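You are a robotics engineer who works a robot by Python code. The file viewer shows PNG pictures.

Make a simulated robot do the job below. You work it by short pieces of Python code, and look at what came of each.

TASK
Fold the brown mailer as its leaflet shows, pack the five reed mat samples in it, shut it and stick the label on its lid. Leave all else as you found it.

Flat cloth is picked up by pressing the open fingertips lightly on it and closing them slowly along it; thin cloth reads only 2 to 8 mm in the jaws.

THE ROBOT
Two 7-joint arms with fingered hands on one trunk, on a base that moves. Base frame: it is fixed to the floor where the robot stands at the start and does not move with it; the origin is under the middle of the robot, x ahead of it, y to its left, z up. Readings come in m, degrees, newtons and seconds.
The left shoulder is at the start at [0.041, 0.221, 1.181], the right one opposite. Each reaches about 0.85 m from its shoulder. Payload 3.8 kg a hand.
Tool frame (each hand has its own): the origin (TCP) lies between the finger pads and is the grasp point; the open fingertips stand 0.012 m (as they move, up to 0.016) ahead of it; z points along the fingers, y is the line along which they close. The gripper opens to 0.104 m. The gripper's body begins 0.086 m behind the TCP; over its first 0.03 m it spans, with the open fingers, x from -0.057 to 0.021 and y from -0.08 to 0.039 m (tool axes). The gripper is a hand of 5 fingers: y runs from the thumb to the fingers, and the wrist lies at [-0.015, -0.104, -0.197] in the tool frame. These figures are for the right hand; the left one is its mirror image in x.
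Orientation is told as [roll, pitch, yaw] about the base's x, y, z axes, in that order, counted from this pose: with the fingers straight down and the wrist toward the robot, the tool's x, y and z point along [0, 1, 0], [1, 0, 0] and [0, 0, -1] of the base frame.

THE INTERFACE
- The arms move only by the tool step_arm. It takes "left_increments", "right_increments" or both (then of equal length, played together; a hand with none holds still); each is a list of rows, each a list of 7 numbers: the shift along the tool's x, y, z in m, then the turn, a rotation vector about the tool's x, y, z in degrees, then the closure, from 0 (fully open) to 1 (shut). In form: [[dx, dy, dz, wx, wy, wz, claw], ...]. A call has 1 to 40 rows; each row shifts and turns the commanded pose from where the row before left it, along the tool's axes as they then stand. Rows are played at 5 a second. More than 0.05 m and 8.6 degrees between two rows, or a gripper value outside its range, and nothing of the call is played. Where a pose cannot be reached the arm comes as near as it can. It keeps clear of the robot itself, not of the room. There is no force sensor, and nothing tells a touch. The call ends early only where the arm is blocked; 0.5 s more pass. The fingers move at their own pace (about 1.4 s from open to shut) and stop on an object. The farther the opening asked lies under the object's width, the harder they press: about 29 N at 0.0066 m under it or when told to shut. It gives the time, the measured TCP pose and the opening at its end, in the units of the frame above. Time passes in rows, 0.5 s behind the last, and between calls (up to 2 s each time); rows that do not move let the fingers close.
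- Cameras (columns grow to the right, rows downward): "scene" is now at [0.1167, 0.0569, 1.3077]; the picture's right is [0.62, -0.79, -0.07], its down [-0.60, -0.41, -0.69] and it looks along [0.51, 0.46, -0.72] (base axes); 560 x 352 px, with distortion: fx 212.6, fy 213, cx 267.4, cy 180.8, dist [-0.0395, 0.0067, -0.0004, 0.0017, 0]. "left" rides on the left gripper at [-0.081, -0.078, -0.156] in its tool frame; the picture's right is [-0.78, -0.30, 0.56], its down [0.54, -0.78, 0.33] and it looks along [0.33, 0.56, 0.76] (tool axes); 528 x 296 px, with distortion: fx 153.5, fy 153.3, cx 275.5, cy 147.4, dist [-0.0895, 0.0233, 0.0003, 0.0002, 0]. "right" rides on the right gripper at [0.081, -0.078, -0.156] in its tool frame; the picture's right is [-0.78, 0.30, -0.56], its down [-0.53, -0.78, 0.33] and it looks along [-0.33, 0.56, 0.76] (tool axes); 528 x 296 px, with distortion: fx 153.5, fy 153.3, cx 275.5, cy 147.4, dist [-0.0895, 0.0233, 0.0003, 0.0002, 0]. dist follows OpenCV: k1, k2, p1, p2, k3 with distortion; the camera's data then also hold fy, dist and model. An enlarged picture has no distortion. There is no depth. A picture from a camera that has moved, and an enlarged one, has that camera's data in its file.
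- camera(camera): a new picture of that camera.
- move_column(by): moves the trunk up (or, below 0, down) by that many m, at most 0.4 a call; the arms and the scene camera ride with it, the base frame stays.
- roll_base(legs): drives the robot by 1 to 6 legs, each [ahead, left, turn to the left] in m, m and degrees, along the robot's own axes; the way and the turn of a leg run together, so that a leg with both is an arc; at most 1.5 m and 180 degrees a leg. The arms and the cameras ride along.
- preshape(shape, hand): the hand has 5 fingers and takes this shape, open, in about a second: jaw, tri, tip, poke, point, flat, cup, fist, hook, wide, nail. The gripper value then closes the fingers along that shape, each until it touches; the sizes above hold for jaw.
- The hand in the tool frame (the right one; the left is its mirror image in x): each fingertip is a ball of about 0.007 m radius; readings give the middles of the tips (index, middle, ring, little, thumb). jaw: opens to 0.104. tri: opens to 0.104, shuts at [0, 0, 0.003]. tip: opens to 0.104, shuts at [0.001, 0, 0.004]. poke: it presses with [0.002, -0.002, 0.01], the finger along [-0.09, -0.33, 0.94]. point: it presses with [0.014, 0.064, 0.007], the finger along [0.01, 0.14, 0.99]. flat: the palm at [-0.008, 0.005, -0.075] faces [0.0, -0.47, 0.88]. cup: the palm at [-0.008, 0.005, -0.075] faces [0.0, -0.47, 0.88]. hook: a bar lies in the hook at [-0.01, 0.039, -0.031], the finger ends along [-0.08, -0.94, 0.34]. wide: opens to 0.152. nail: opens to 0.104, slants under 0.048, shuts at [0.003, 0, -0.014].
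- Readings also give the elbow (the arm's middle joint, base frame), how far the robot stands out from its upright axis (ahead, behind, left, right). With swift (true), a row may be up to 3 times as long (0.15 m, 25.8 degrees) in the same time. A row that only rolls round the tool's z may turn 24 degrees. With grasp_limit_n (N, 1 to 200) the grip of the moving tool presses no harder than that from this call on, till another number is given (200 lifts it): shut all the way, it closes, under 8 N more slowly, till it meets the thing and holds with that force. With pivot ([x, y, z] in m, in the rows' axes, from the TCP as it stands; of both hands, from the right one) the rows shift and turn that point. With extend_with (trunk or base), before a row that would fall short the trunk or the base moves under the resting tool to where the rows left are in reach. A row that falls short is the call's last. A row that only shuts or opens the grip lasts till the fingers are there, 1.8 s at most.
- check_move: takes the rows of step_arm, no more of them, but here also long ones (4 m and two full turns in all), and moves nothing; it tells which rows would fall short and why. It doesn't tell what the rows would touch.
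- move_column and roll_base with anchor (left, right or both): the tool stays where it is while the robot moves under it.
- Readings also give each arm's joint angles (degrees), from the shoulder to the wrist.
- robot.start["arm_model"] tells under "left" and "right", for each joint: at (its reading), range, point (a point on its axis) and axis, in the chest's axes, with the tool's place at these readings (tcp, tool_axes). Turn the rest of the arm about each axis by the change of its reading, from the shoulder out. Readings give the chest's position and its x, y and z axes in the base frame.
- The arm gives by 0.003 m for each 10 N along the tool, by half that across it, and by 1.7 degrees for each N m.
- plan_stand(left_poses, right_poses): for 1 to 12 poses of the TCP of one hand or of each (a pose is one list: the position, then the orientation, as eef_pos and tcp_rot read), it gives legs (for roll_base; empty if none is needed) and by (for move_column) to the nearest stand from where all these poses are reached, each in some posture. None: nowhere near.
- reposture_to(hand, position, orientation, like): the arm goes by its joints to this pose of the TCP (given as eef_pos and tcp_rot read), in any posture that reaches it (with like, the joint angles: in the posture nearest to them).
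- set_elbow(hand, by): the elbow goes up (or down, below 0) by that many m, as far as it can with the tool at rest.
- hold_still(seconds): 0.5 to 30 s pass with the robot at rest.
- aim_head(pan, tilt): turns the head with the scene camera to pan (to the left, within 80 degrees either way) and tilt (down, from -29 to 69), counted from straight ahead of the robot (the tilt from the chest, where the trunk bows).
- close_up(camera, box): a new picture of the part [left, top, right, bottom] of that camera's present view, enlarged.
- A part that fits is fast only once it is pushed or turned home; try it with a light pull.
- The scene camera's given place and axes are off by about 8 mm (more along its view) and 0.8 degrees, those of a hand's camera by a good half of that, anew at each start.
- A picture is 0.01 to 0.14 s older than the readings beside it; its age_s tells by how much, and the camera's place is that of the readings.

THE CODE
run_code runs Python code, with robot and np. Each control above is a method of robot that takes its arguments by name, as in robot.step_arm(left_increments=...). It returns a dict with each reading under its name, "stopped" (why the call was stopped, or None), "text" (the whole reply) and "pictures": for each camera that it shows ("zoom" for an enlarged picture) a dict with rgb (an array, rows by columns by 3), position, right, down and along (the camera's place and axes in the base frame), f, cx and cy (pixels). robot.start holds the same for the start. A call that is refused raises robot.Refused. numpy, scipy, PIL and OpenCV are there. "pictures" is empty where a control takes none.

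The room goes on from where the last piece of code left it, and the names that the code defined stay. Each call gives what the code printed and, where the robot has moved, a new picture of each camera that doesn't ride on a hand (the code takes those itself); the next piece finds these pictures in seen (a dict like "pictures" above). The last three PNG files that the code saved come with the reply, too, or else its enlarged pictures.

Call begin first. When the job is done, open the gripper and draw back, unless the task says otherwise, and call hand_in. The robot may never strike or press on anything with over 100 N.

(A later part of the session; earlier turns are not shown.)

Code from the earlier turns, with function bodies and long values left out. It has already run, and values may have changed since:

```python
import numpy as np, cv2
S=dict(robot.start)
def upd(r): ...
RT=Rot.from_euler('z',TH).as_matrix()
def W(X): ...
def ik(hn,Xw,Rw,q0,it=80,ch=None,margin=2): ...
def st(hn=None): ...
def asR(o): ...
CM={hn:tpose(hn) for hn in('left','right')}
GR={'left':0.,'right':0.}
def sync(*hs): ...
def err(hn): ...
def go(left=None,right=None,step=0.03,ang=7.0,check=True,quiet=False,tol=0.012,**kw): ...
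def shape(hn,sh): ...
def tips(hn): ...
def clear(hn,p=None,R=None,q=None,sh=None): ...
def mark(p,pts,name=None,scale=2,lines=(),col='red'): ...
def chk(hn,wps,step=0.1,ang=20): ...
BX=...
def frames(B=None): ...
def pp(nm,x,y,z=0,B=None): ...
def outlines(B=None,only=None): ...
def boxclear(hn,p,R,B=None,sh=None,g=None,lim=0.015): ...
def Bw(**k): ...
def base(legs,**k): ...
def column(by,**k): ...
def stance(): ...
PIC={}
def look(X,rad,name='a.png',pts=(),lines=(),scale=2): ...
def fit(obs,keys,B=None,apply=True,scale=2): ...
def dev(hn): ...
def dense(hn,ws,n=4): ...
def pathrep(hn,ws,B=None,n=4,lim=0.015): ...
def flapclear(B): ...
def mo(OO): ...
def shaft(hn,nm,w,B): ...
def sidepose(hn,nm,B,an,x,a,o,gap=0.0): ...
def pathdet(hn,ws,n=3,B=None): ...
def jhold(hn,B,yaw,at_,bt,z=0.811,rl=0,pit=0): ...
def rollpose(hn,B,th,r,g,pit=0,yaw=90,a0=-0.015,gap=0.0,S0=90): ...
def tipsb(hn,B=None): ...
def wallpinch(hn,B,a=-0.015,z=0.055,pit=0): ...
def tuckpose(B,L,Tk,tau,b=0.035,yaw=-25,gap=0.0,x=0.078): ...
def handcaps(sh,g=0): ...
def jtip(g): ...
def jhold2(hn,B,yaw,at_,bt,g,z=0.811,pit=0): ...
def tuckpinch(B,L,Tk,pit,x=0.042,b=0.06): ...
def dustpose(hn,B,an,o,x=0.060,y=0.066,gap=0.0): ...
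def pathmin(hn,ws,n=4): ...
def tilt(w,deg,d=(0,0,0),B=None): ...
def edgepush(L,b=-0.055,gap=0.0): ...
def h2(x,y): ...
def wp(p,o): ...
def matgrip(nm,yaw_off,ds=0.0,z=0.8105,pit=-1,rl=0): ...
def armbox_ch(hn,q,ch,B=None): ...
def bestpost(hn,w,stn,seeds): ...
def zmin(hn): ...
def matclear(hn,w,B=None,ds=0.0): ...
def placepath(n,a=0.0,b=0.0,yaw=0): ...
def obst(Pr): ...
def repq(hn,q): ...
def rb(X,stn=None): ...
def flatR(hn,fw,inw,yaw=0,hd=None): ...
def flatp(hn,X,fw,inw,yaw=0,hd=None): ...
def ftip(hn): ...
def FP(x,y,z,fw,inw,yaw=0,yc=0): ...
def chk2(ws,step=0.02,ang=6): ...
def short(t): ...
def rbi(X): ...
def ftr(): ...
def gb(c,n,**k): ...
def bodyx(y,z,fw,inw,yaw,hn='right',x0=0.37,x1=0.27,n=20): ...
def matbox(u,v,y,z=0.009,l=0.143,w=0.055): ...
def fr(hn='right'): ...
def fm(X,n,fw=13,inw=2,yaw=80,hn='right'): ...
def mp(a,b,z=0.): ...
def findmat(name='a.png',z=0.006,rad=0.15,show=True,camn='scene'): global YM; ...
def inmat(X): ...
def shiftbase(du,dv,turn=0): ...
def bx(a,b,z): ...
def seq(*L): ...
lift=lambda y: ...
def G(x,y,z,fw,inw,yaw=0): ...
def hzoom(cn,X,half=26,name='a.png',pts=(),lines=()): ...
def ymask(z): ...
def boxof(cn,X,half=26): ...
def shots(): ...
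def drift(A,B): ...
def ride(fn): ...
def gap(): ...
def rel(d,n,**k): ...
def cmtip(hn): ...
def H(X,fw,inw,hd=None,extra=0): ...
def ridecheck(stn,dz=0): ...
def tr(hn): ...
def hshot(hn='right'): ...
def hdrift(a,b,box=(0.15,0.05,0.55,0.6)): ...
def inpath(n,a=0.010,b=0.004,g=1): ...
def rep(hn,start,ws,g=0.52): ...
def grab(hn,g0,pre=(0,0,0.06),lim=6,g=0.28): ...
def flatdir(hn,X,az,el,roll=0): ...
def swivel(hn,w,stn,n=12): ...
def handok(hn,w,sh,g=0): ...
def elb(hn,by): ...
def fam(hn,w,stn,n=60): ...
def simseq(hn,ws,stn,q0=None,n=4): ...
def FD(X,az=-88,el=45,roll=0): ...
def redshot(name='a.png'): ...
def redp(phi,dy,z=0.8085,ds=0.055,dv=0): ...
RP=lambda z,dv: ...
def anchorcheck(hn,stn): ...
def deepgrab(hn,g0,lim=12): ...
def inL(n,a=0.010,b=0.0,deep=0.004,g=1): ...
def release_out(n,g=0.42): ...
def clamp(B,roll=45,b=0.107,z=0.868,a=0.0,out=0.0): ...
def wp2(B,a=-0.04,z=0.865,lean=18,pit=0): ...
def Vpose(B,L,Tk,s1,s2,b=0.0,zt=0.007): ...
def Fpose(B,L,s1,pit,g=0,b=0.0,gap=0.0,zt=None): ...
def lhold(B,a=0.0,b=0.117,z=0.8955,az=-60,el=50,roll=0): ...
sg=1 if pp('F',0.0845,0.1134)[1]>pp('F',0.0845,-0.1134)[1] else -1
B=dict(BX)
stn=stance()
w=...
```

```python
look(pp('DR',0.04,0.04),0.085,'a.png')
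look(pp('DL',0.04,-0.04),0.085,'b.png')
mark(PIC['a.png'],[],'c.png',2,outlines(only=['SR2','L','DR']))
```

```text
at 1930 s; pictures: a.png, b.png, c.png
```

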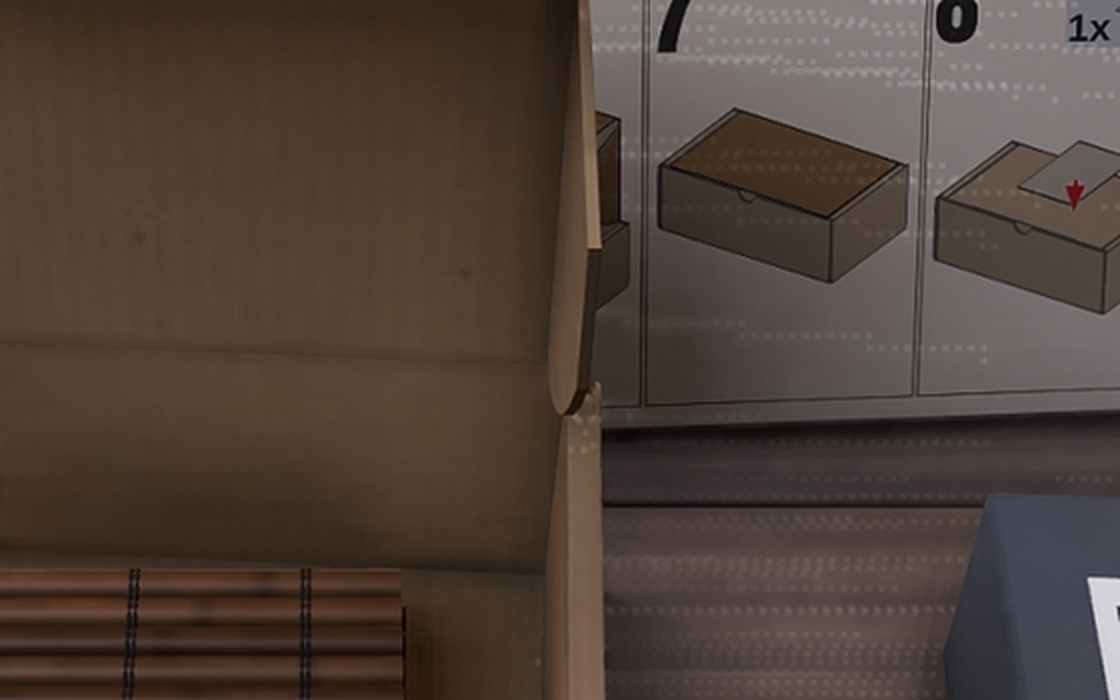

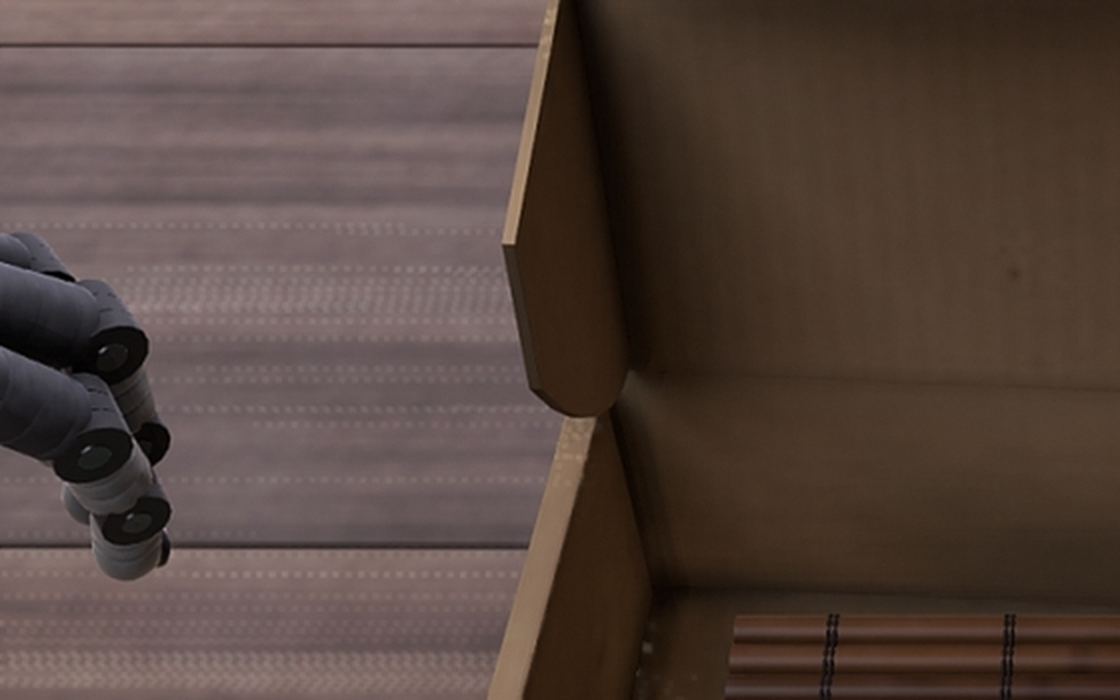

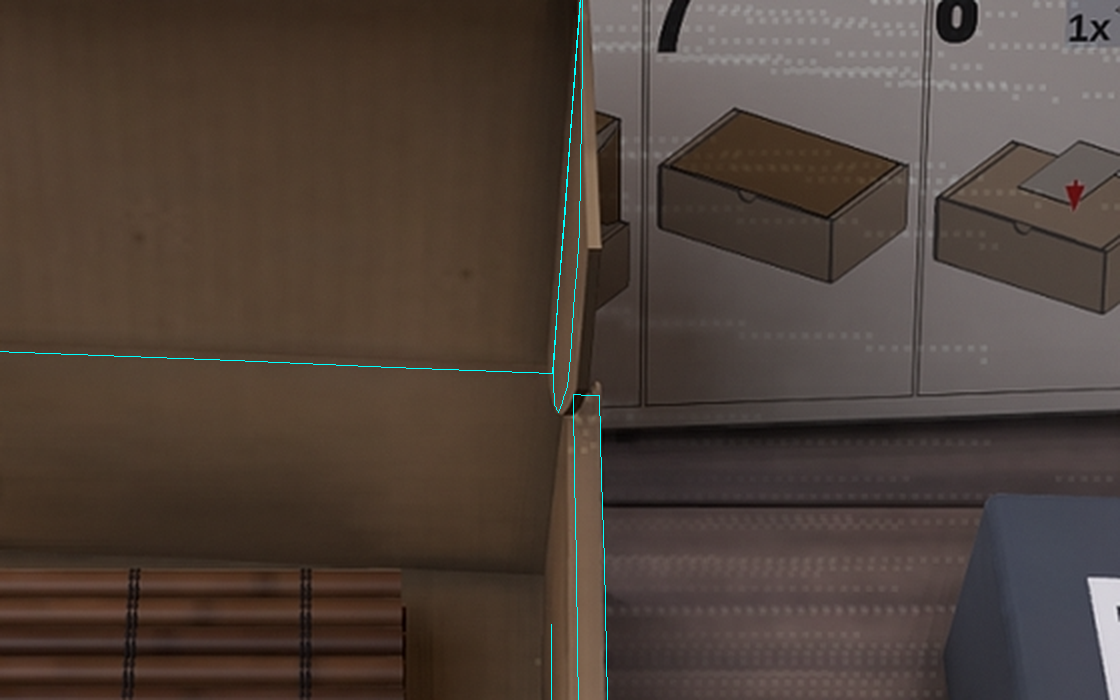

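```python
shape('left','point')
wh=lhold(BX,a=-0.005,b=0.1165,az=-45,el=32)
e0=np.array([0.004,0,0])
up=(wh[0]-e0+[0,0,0.018],wh[1])
pathrep('left',[up])
go(left=[up]); print(tips('left')[0], pp('base',-0.005,0.1165,0.0915+0.018))
tp=tips('left')[0]
hzoom('left',tp,40,'a.png',pts=[tp,tp-[0,0,0.025]],lines=outlines(only=['F','SL2','DL']))
look(tp,0.07,'b.png',pts=[tp,tp-[0,0,0.025]],lines=outlines(only=['F','SL2','DL']))
```

```text
left {} q [-4, 32, -5, 88, 100, -44, -81] emax 0.0000
left T [0.7219 0.0859 0.8803] [  0.  -31.3 -47.8] w 0.0 q [-3, 32, -6, 88, 99, -44, -80] el [0.28 0.24 1.07] t 1932.3
   err mm [ 5.1 -0.6 -0.7] deg [0.5 0.5 0.2]
[0.7476 0.0366 0.9128] [0.747  0.0374 0.9135]
at 1932 s; pictures: scene, a.png, b.png
```

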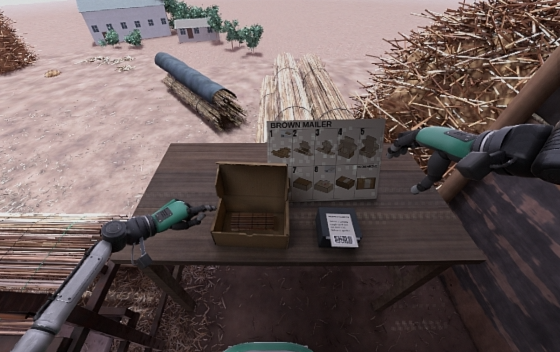

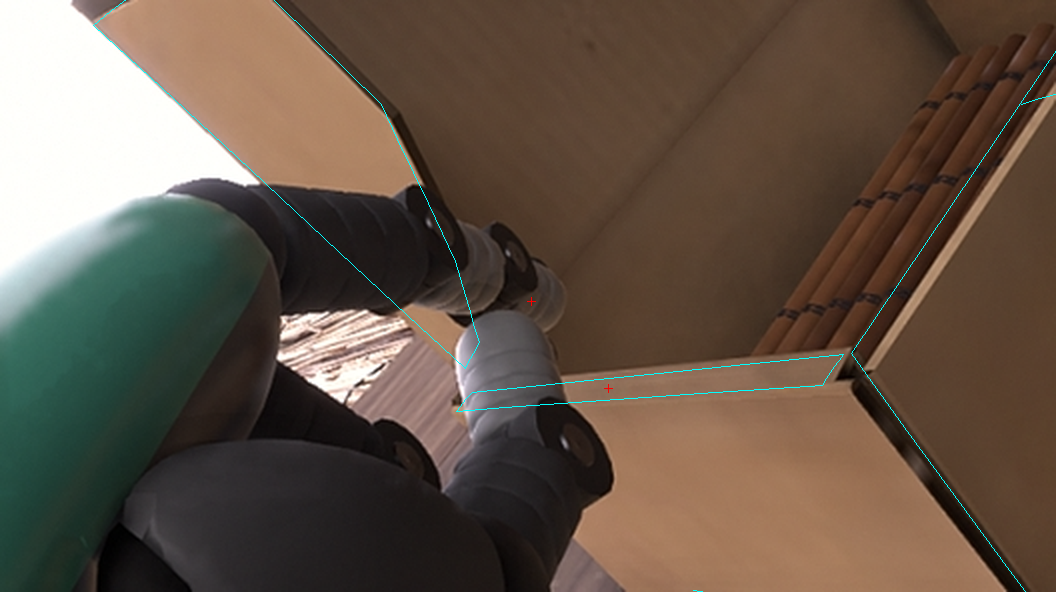

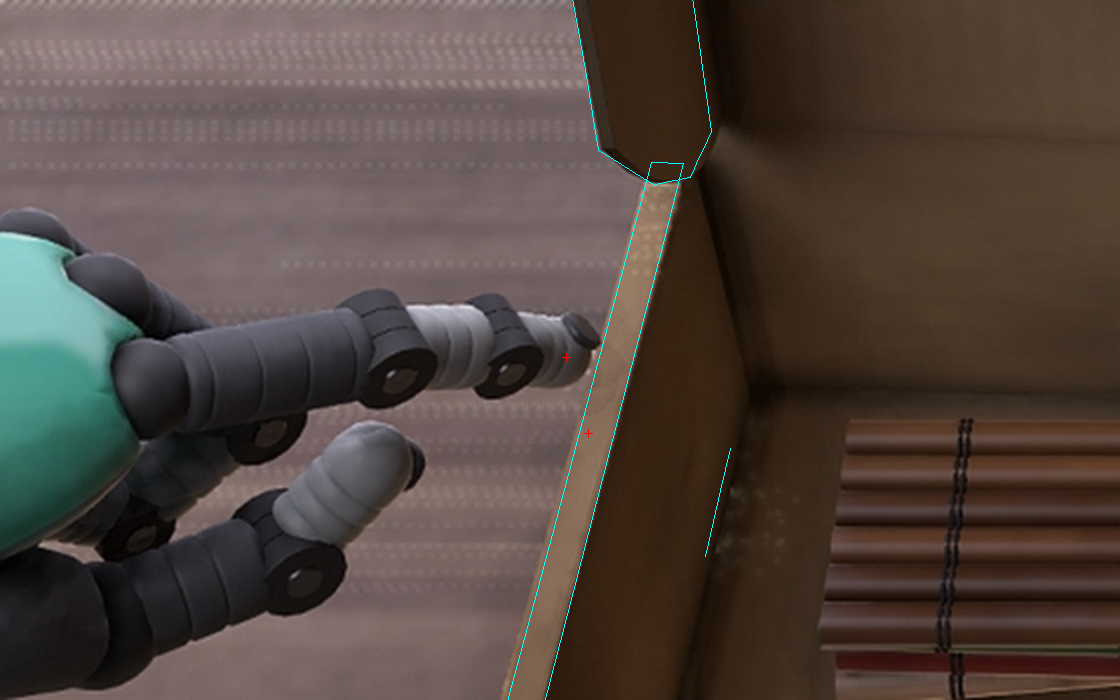

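```python
p,R=CM['left']
go(left=[(p+[0,0,-0.017],R,None,3)],quiet=True); tr('left')
go(left=[(p+[0,0,-0.021],R,None,2)],quiet=True); tr('left')
go(left=[(p+[0,0,-0.0245],R,None,2)],quiet=True); tr('left'); print(S['left_fingertips'][0])
tp=tips('left')[0]; print(np.linalg.inv(frames()['base'])@np.r_[tp,1])
look(tp,0.07,'b.png',pts=[tp,tp-[0,0,0.007]],lines=outlines(only=['F','SL2','DL']))
```

```text
l tcp [721.5  86.3 863.9] err [ 4.6 -0.2 -0.1] [0.6 0.4 0.3] w 0.0 tipz [896.3 909.4 912.6 917.  903.3] tz [0.0002, -0.0577, -0.063, -0.0678, -0.027]
  l tcp [720.   87.6 859.4] err [ 3.1  1.1 -0.6] [0.5 0.5 0.2] w 0.0 tipz [891.9 904.9 908.  912.4 898.8] tz [0.0002, -0.0577, -0.063, -0.0678, -0.027]
  l tcp [719.5  87.7 856.9] err [2.6 1.3 0.4] [0.4 0.3 0.3] w 0.0 tipz [891.6 902.3 905.4 909.8 896.3] tz [-0.001, -0.0577, -0.063, -0.0678, -0.027]
[-0.0143, 0.0647, -0.001]
[-0.0063  0.1167  0.0876  1.    ]
at 1935 s; pictures: scene, b.png
```

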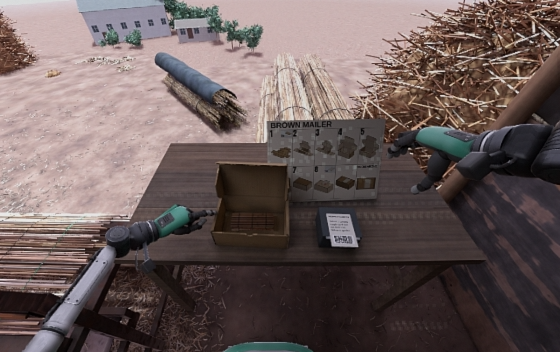

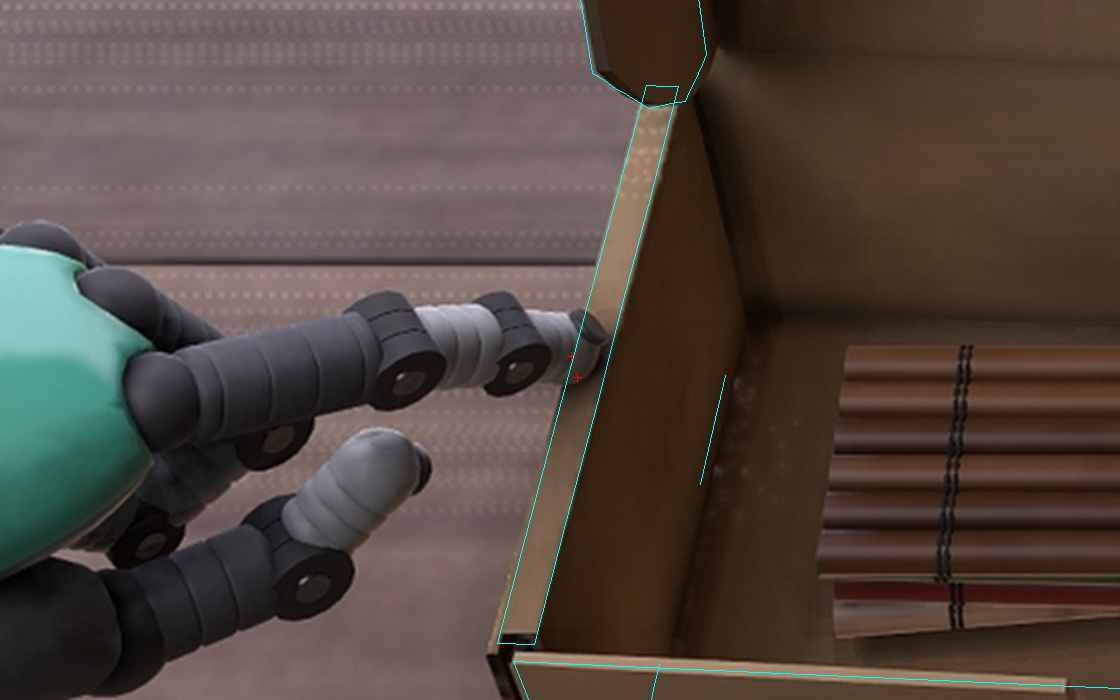

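```python
p,R=CM['left']
go(left=[(p+[0,0.001,-0.004],R,None,2)],quiet=True); tr('left'); print(S['left_fingertips'][0])
tp=tips('left')[0]; print(np.linalg.inv(frames()['base'])@np.r_[tp,1])
look(tp,0.07,'b.png',pts=[tp,tp-[0,0,0.007]],lines=outlines(only=['F','SL2','DL']))
B=dict(BX); stn=stance()
bV=0.0
ws=[('pre',(Fpose(B,-8,0.025,10,b=bV,gap=0.012)[0][0]+[0,0,0.07],Fpose(B,-8,0.025,10)[0][1])),('F-8',Fpose(B,-8,0.025,10,b=bV)[0][:2]),('F35',Fpose(B,35,0.025,10,b=bV)[0][:2]),('V40',Vpose(B,40,90,0.023,0.047,bV)[0][:2]),('V66',Vpose(B,66,110,0.04,0.047,bV)[0][:2]),('F90',Fpose(B,90,0.03,-35,b=bV)[0][:2])]
simseq('right',[('now',CM['right'])]+ws,stn)
print(chk('right',[w for _,w in ws]))
```

```text
l tcp [719.2  88.2 854.1] err [2.4 0.7 1.6] [ 0.1 -0.1  0.1] w 0.0 tipz [891.2 899.2 902.3 906.7 893.6] tz [-0.0025, -0.0577, -0.063, -0.0678, -0.027]
[-0.0139, 0.066, -0.0025]
[-0.0065  0.1173  0.0872  1.    ]
   now (0.281, 'wall') e0.000 [32, 105, -38, 136, 60, -32, 45] [ 0.25 -0.63  1.38]
   pre (0.18, 'box') e0.000 [64, 3, -56, 73, 30, -93, 54] [ 0.53 -0.34  1.2 ]
   F-8 (0.122, 'box') e0.000 [58, 5, -60, 74, 27, -87, 56] [ 0.52 -0.35  1.17]
   F35 (0.125, 'box') e0.000 [50, 10, -63, 93, 24, -96, 65] [ 0.49 -0.37  1.14]
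   V40 (0.155, 'box') e0.000 [48, 14, -71, 99, 6, -88, 73] [ 0.48 -0.39  1.13]
   V66 (0.167, 'box') e0.000 [40, 16, -89, 95, -31, -83, 95] [ 0.45 -0.4   1.1 ]
   F90 (0.169, 'box') e0.000 [35, 14, -94, 90, -39, -84, 103] [ 0.42 -0.39  1.08]
every row is in reach
at 1936 s; pictures: scene, b.png
```

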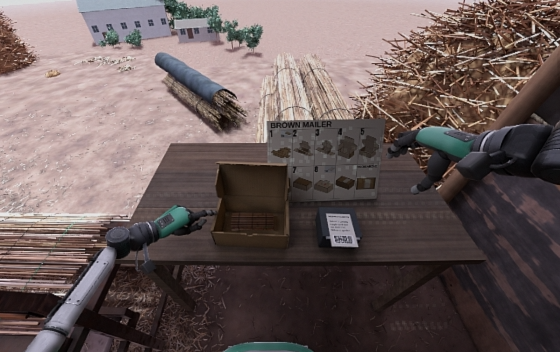

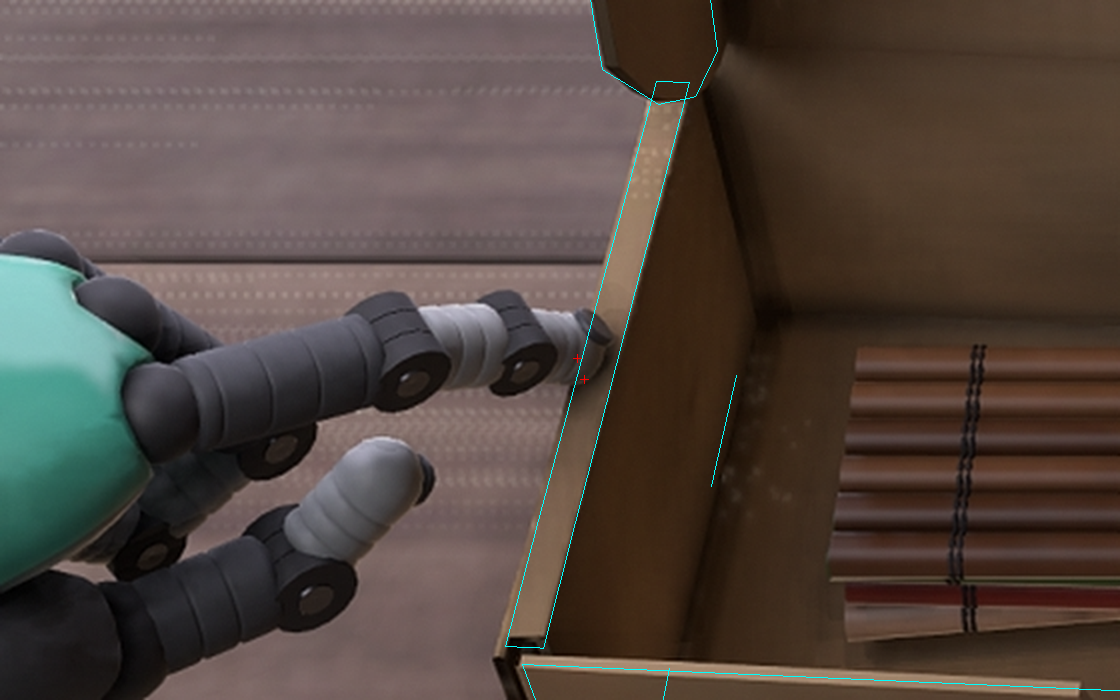

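```python
p,R=CM['left']; go(left=[(p+[0,0.0005,-0.003],R,None,2)],quiet=True); tr('left')
f0,C=Fpose(BX,-8.5,0.025,10,b=bV,gap=0.010)
pre=(f0[0]+[0.006,0,0.06],f0[1],0.0); hi=(f0[0]+[-0.03,-0.10,0.13],asR([0,0,5]),0.0); hi2=(f0[0]+[0.0,0,0.11],f0[1],0.0)
GR['right']=0.0
pathrep('right',[hi[:2],hi2[:2],pre[:2],f0[:2]],lim=0.025)
go(right=[hi,hi2,pre]); tr('right')
hzoom('right',pp('Tk',0,0),70,'a.png',pts=tips('right'),lines=outlines(only=['L','Tk']))
hzoom('left',pp('Tk',0,0),90,'c.png',pts=tips('right'),lines=outlines(only=['L','Tk']))
look(pp('Tk',0,0),0.16,'b.png',pts=tips('right'),lines=outlines(only=['L','Tk']))
```

```text
l tcp [719.6  88.2 853.8] err [2.7 0.2 4.3] [-0.2 -0.2  0.3] w 0.0 tipz [889.2 898.7 901.7 906.1 893.4] tz [-0.0014, -0.0577, -0.063, -0.0678, -0.027]
right {'Tk': (-3, 4.0), 'L': (6, 4.0)} q [58, 4, -60, 71, 28, -86, 56] emax 0.0003
right T [ 0.8055 -0.0812  1.0697] [-0.1  9.6 -3.2] w 0.1037 q [66, 5, -61, 73, 34, -91, 57] el [ 0.54 -0.35  1.21] t 1941.0
   err mm [-0.9  1.   2.6] deg [-0.1 -0.4 -0.1]
  r tcp [ 805.5  -81.2 1069.7] err [-0.9  1.   2.6] [-0.1 -0.4 -0.1] w 0.1037 tipz [1057.  1056.3 1058.5 1079.2 1077.8] tz [0.003, 0.0038, 0.0014, -0.0193, 0.0018]
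at 1941 s; pictures: scene, a.png, c.png, b.png
```

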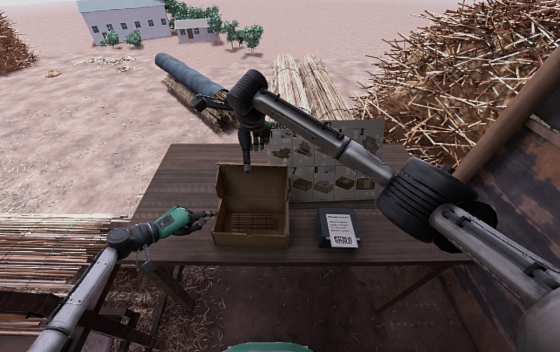

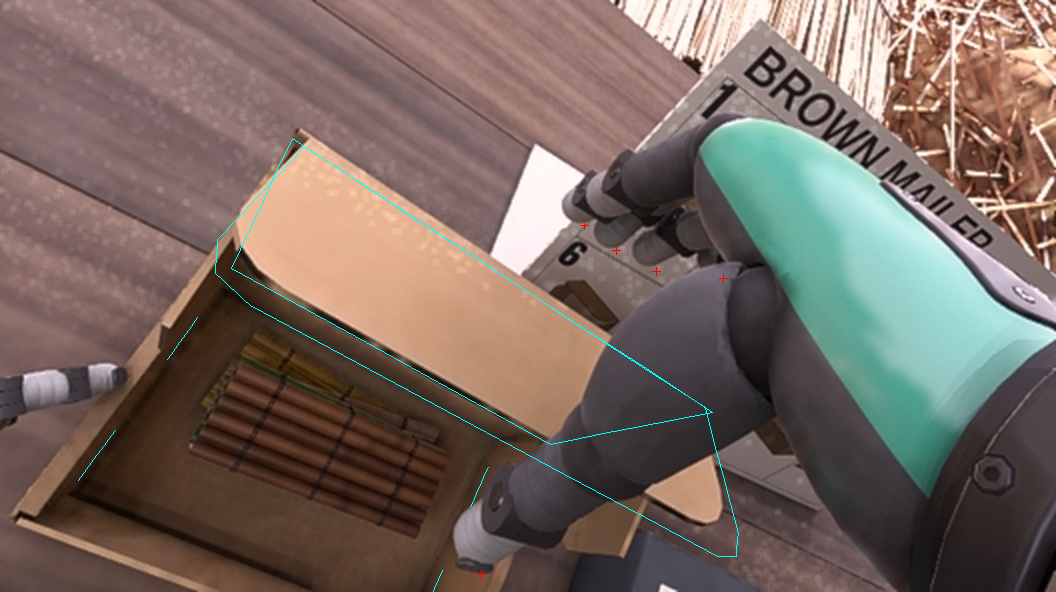

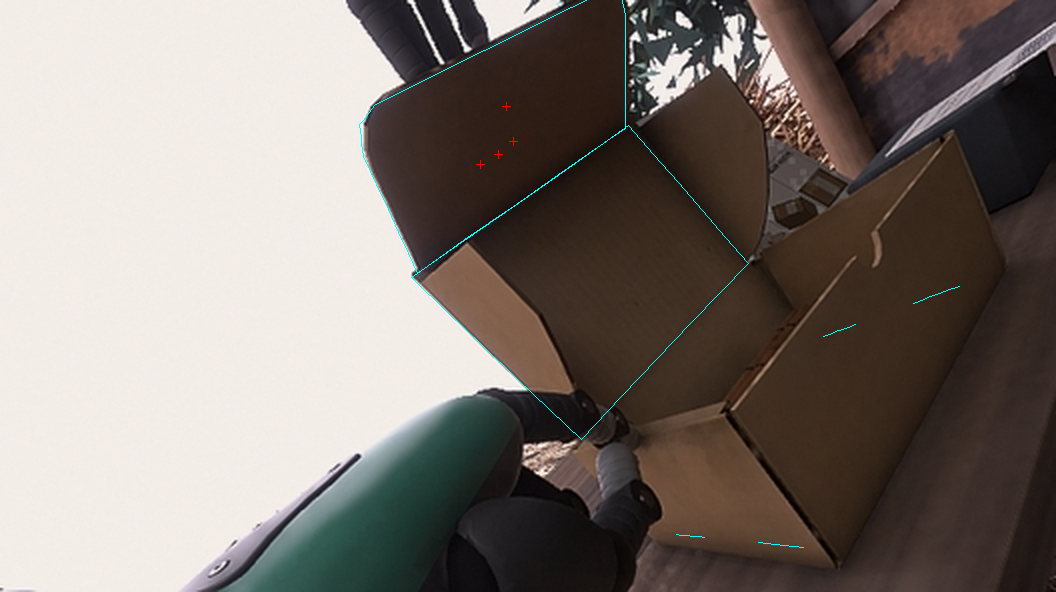

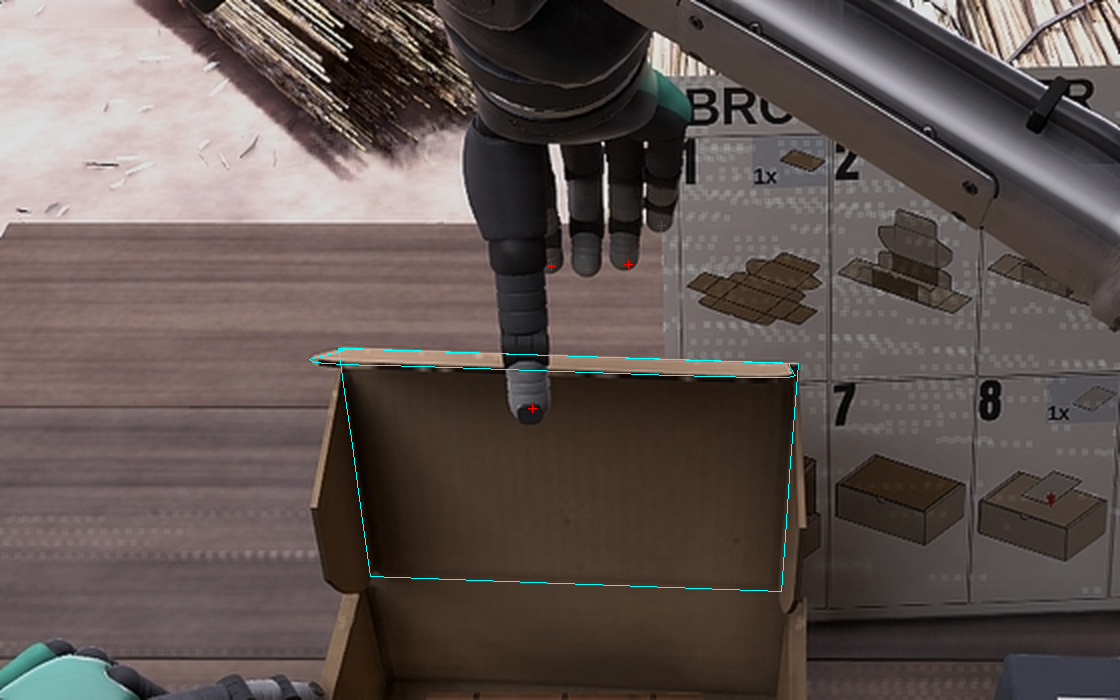

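```python
def FP(L,s1=0.02,pit=10,gap=0,g=0): 
    w,C=Fpose(BX,L,s1,pit,g=g,b=bV,gap=gap); return w
for L in (-8.5,0,10,22,35):
    w=FP(L); print(L,boxclear('right',w[0],w[1],Bw(L=L),'jaw',0,0.02))
go(right=[FP(-8.5,gap=0.006),(*FP(-8.5),2),(*FP(0),3),(*FP(8),3),(*FP(15),3),(*FP(22),3)]); BX['L']=22; tr('right'); tr('left')
hzoom('left',pp('L',0.09,0),100,'c.png',pts=tips('right'),lines=outlines(only=['L','Tk','F']))
look(bx(0.03,0,0.92),0.14,'b.png')
```

```text
-8.5 {'L': (-2, (-11, 58, -16)), 'Tk': (-2, (-11, 58, -16))}
0 {'L': (-1, (-11, 59, 3)), 'Tk': (1, (-11, 58, -16))}
10 {'L': (-1, (-11, 59, 3)), 'Tk': (3, (0, -47, -29))}
22 {'L': (0, (-11, 59, 3)), 'Tk': (7, (0, -54, -9))}
35 {'L': (0, (-11, 59, 3)), 'Tk': (11, (-11, 59, -6))}
right T [ 0.7314 -0.0773  1.0156] [-0.1  9.5 -3.2] w 0.1015 q [56, 11, -66, 90, 29, -94, 67] el [ 0.51 -0.38  1.17] t 1944.6
   err mm [0.5 1.1 1.5] deg [-0.1 -0.5 -0.1]
  r tcp [ 731.4  -77.3 1015.6] err [0.5 1.1 1.5] [-0.1 -0.5 -0.1] w 0.1015 tipz [1001.9 1002.3 1004.5 1025.2 1023.6] tz [0.0051, 0.0038, 0.0014, -0.0193, 0.0018]
  l tcp [721.1  87.9 853.9] err [ 4.2 -0.1  4.4] [-0.5 -0.3  0.4] w 0.0 tipz [887.  898.6 901.5 905.9 893.6] tz [0.0001, -0.0577, -0.063, -0.0678, -0.027]
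at 1945 s; pictures: scene, c.png, b.png
```

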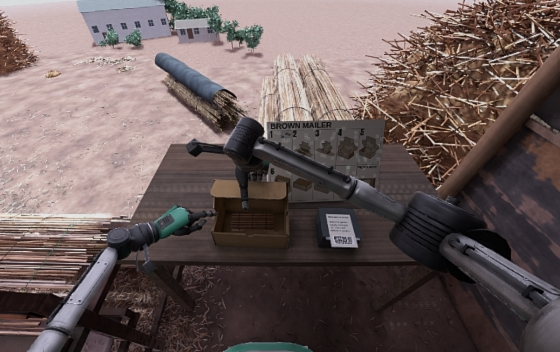

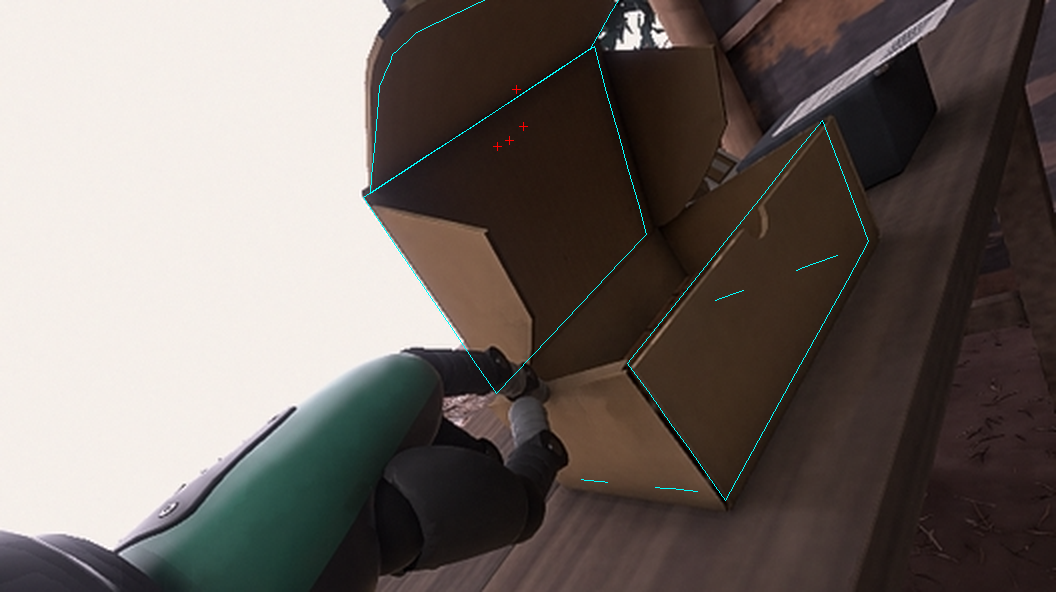

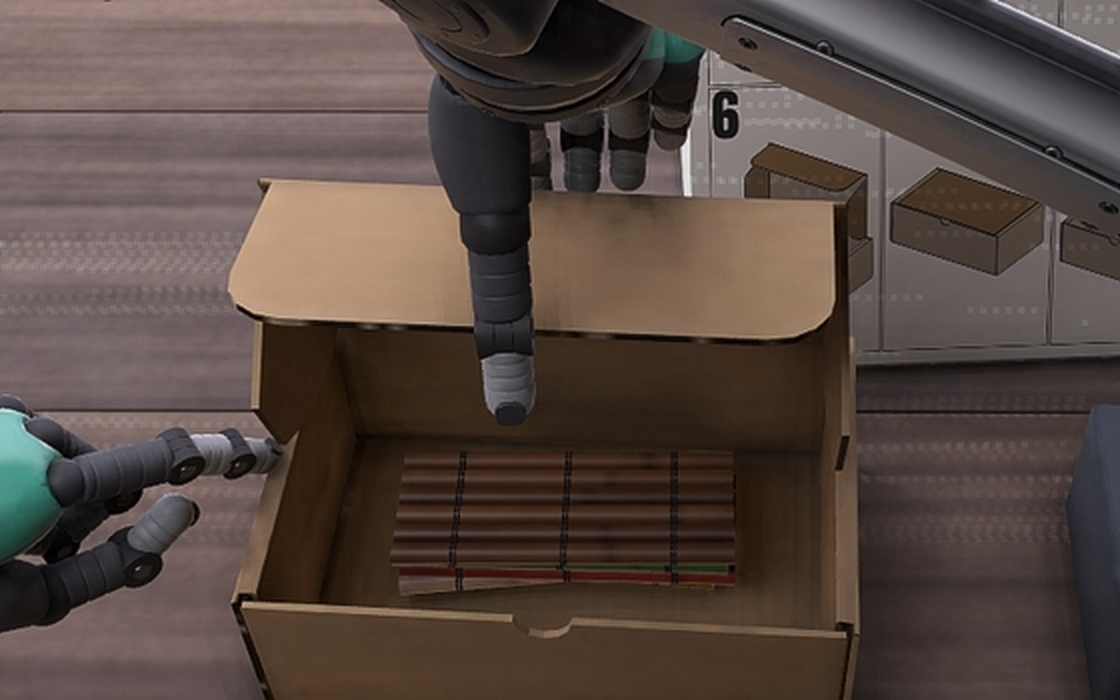

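```python
tp=tips('left')[0]; print(np.linalg.inv(frames()['base'])@np.r_[tp,1], S['left_fingertips'][0])
look(tp,0.055,'b.png',pts=[tp,tp-[0,0,0.007]],lines=outlines(only=['F','SL2','DL']))
hzoom('left',tp,26,'a.png',pts=[tp,tp-[0,0,0.007]],lines=outlines(only=['F','SL2']))
look(bx(0.02,-0.11,0.89),0.06,'c.png')
```

```text
[-0.0061  0.1195  0.083   1.    ] [-0.0136, 0.0615, 0.0001]
at 1945 s; pictures: b.png, a.png, c.png
```

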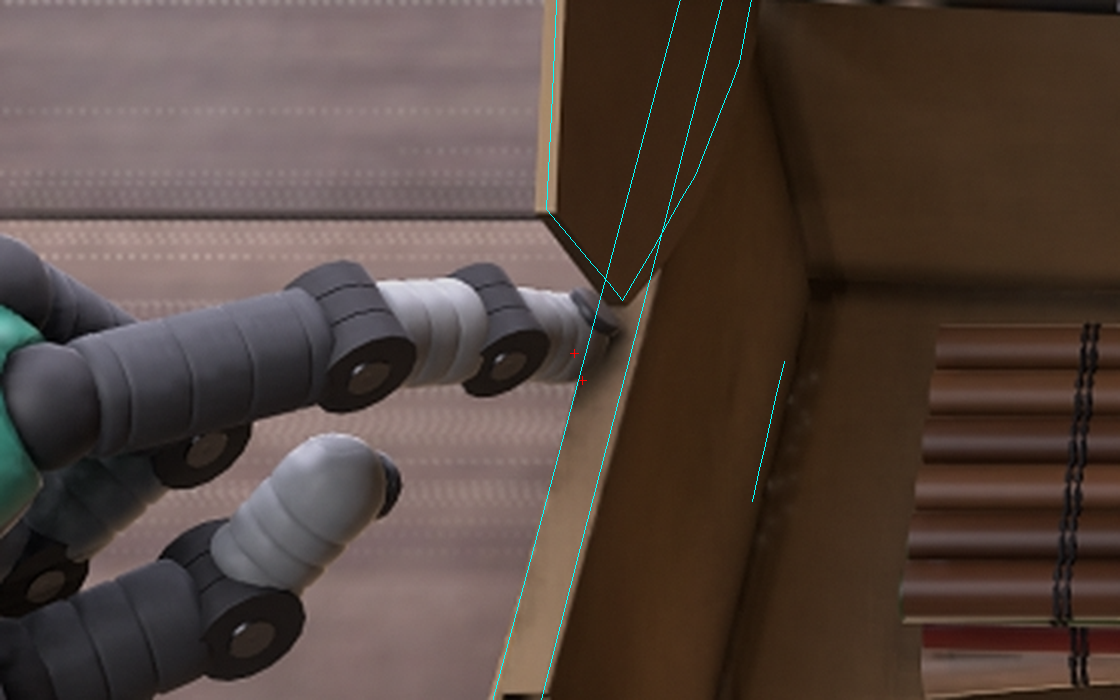

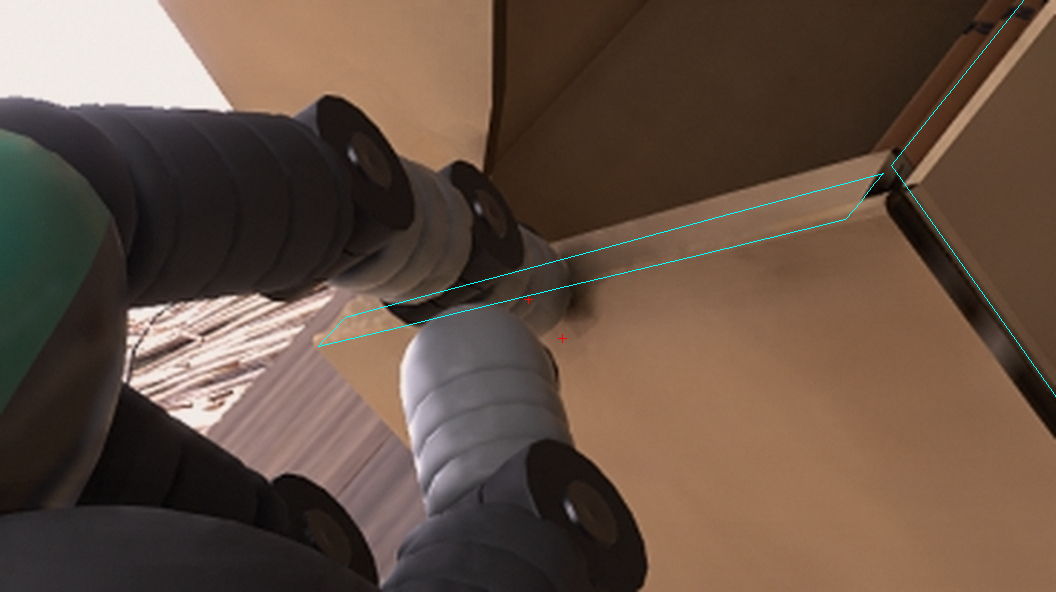

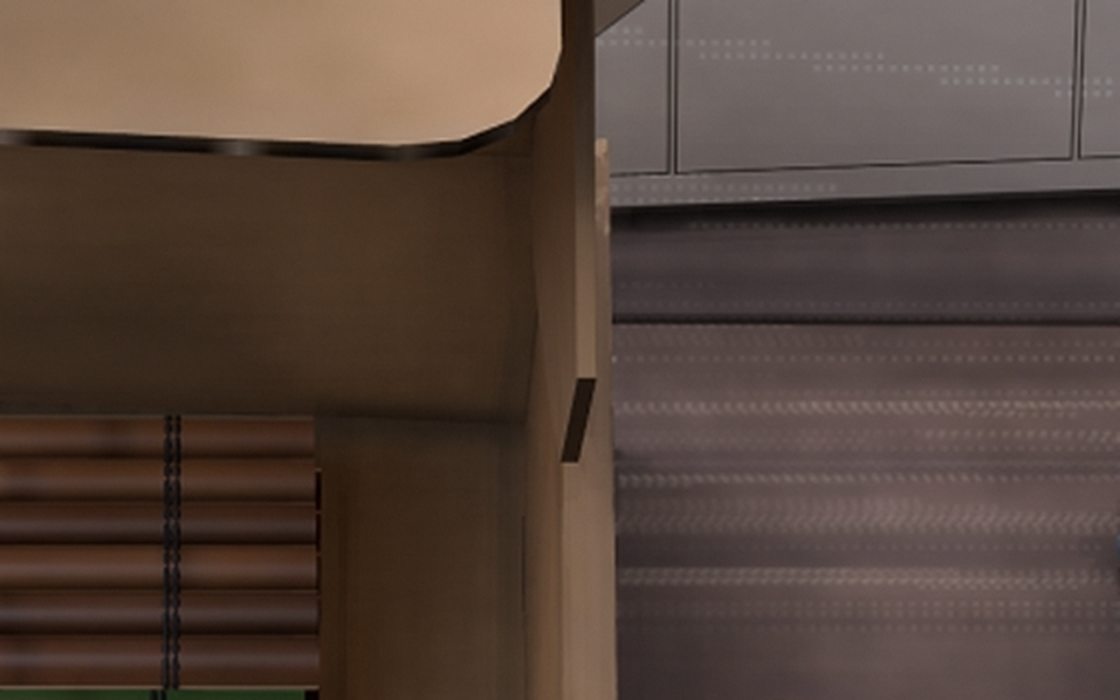

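```python
go(right=[(*FP(28,0.022),3),(*FP(34,0.024),3),(*FP(40,0.025),3)],quiet=True); BX['L']=40; tr('right'); tr('left')
pl=hzoom('left',pp('L',0.11,0),100,'c.png',pts=tips('right'),lines=outlines(only=['L','Tk','F']))
look(bx(0.0,0,0.92),0.14,'b.png')
```

```text
r tcp [702.4 -76.2 998.1] err [1.4 0.6 2.6] [-0.1 -0.5 -0. ] w 0.101 tipz [ 985.1  984.8  987.  1007.7 1006.1] tz [0.0046, 0.0038, 0.0014, -0.0193, 0.0018]
  l tcp [721.   87.7 853.9] err [ 4.1 -0.3  4.4] [-0.4 -0.3  0.4] w 0.0962 tipz [887.7 898.6 901.6 906.  893.6] tz [0.0001, -0.0577, -0.063, -0.0678, -0.027]
at 1947 s; pictures: scene, c.png, b.png
```

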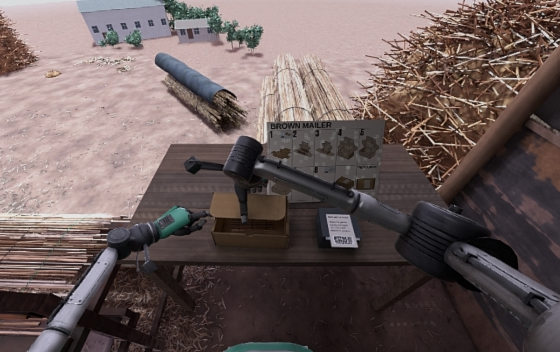

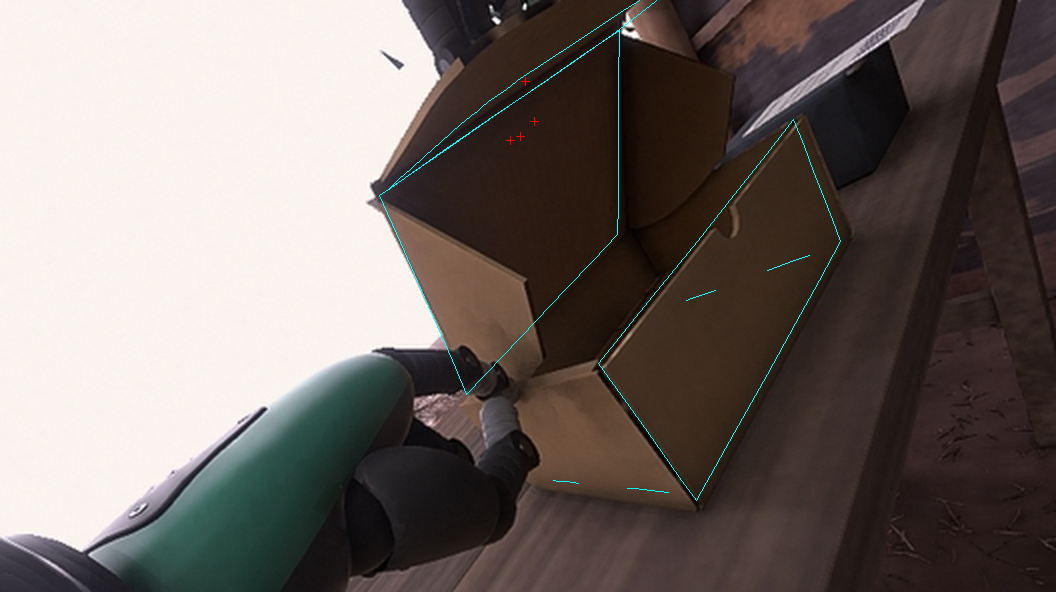

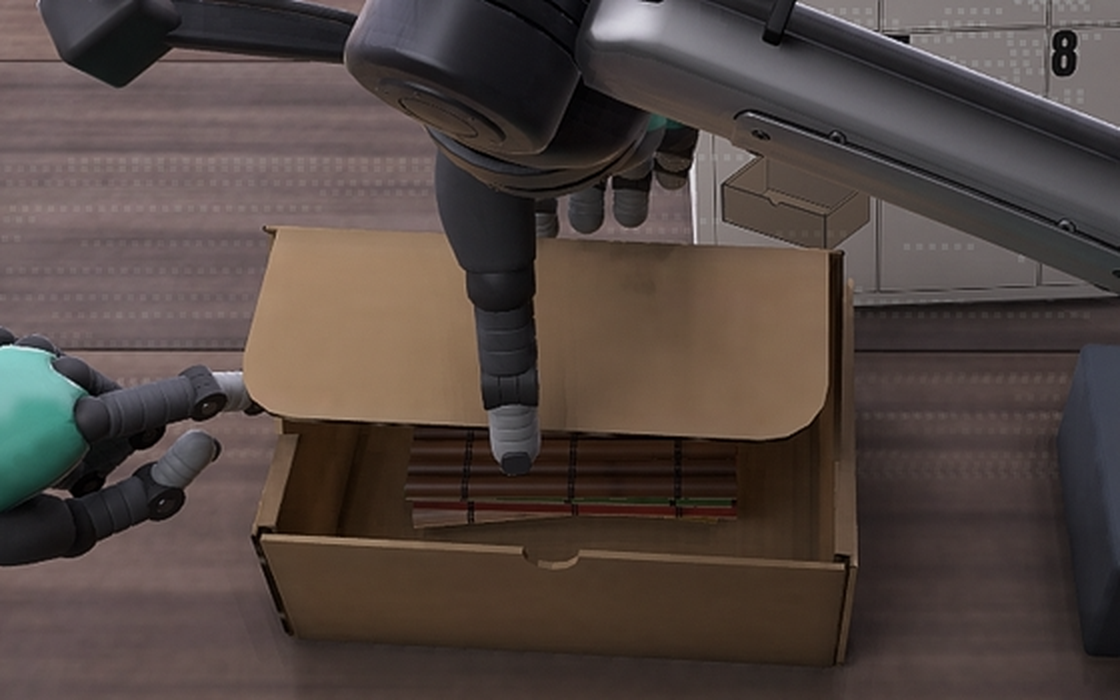

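```python
pz=PIC['b.png']
s_=1 if pp('Tk',0,0.1)[1]>pp('Tk',0,-0.1)[1] else -1
obs=[(pz,'F',0.0845,sg*0.1134,262,538),(pz,'F',0.0845,-sg*0.1134,846,568),(pz,'Tk',0,s_*0.101,277,231),(pz,'Tk',0,-s_*0.101,829,253),(pz,'Tk',0.078,s_*0.085,290,421),(pz,'Tk',0.078,-s_*0.085,785,442),
 (pl,'Tk',0,s_*0.101,380,190),(pl,'Tk',0.078,s_*0.085,462,64)]
Bf=fit(obs,['u','v','yaw','L','Tk'],apply=False)
mark(pl,[],'c.png',2,outlines(Bf,only=['L','Tk','F','DL','DR']))
mark(pz,[],'b.png',2,outlines(Bf,only=['L','Tk','F']))
hzoom('left',pp('DR',0.06,0.05),26,'a.png')
```

```text
{'u': 0.746, 'v': -0.0789, 'yaw': -3.9761, 'L': 37.8193, 'Tk': 59.9138} rms px 7.6
at 1947 s; pictures: c.png, b.png, a.png
```

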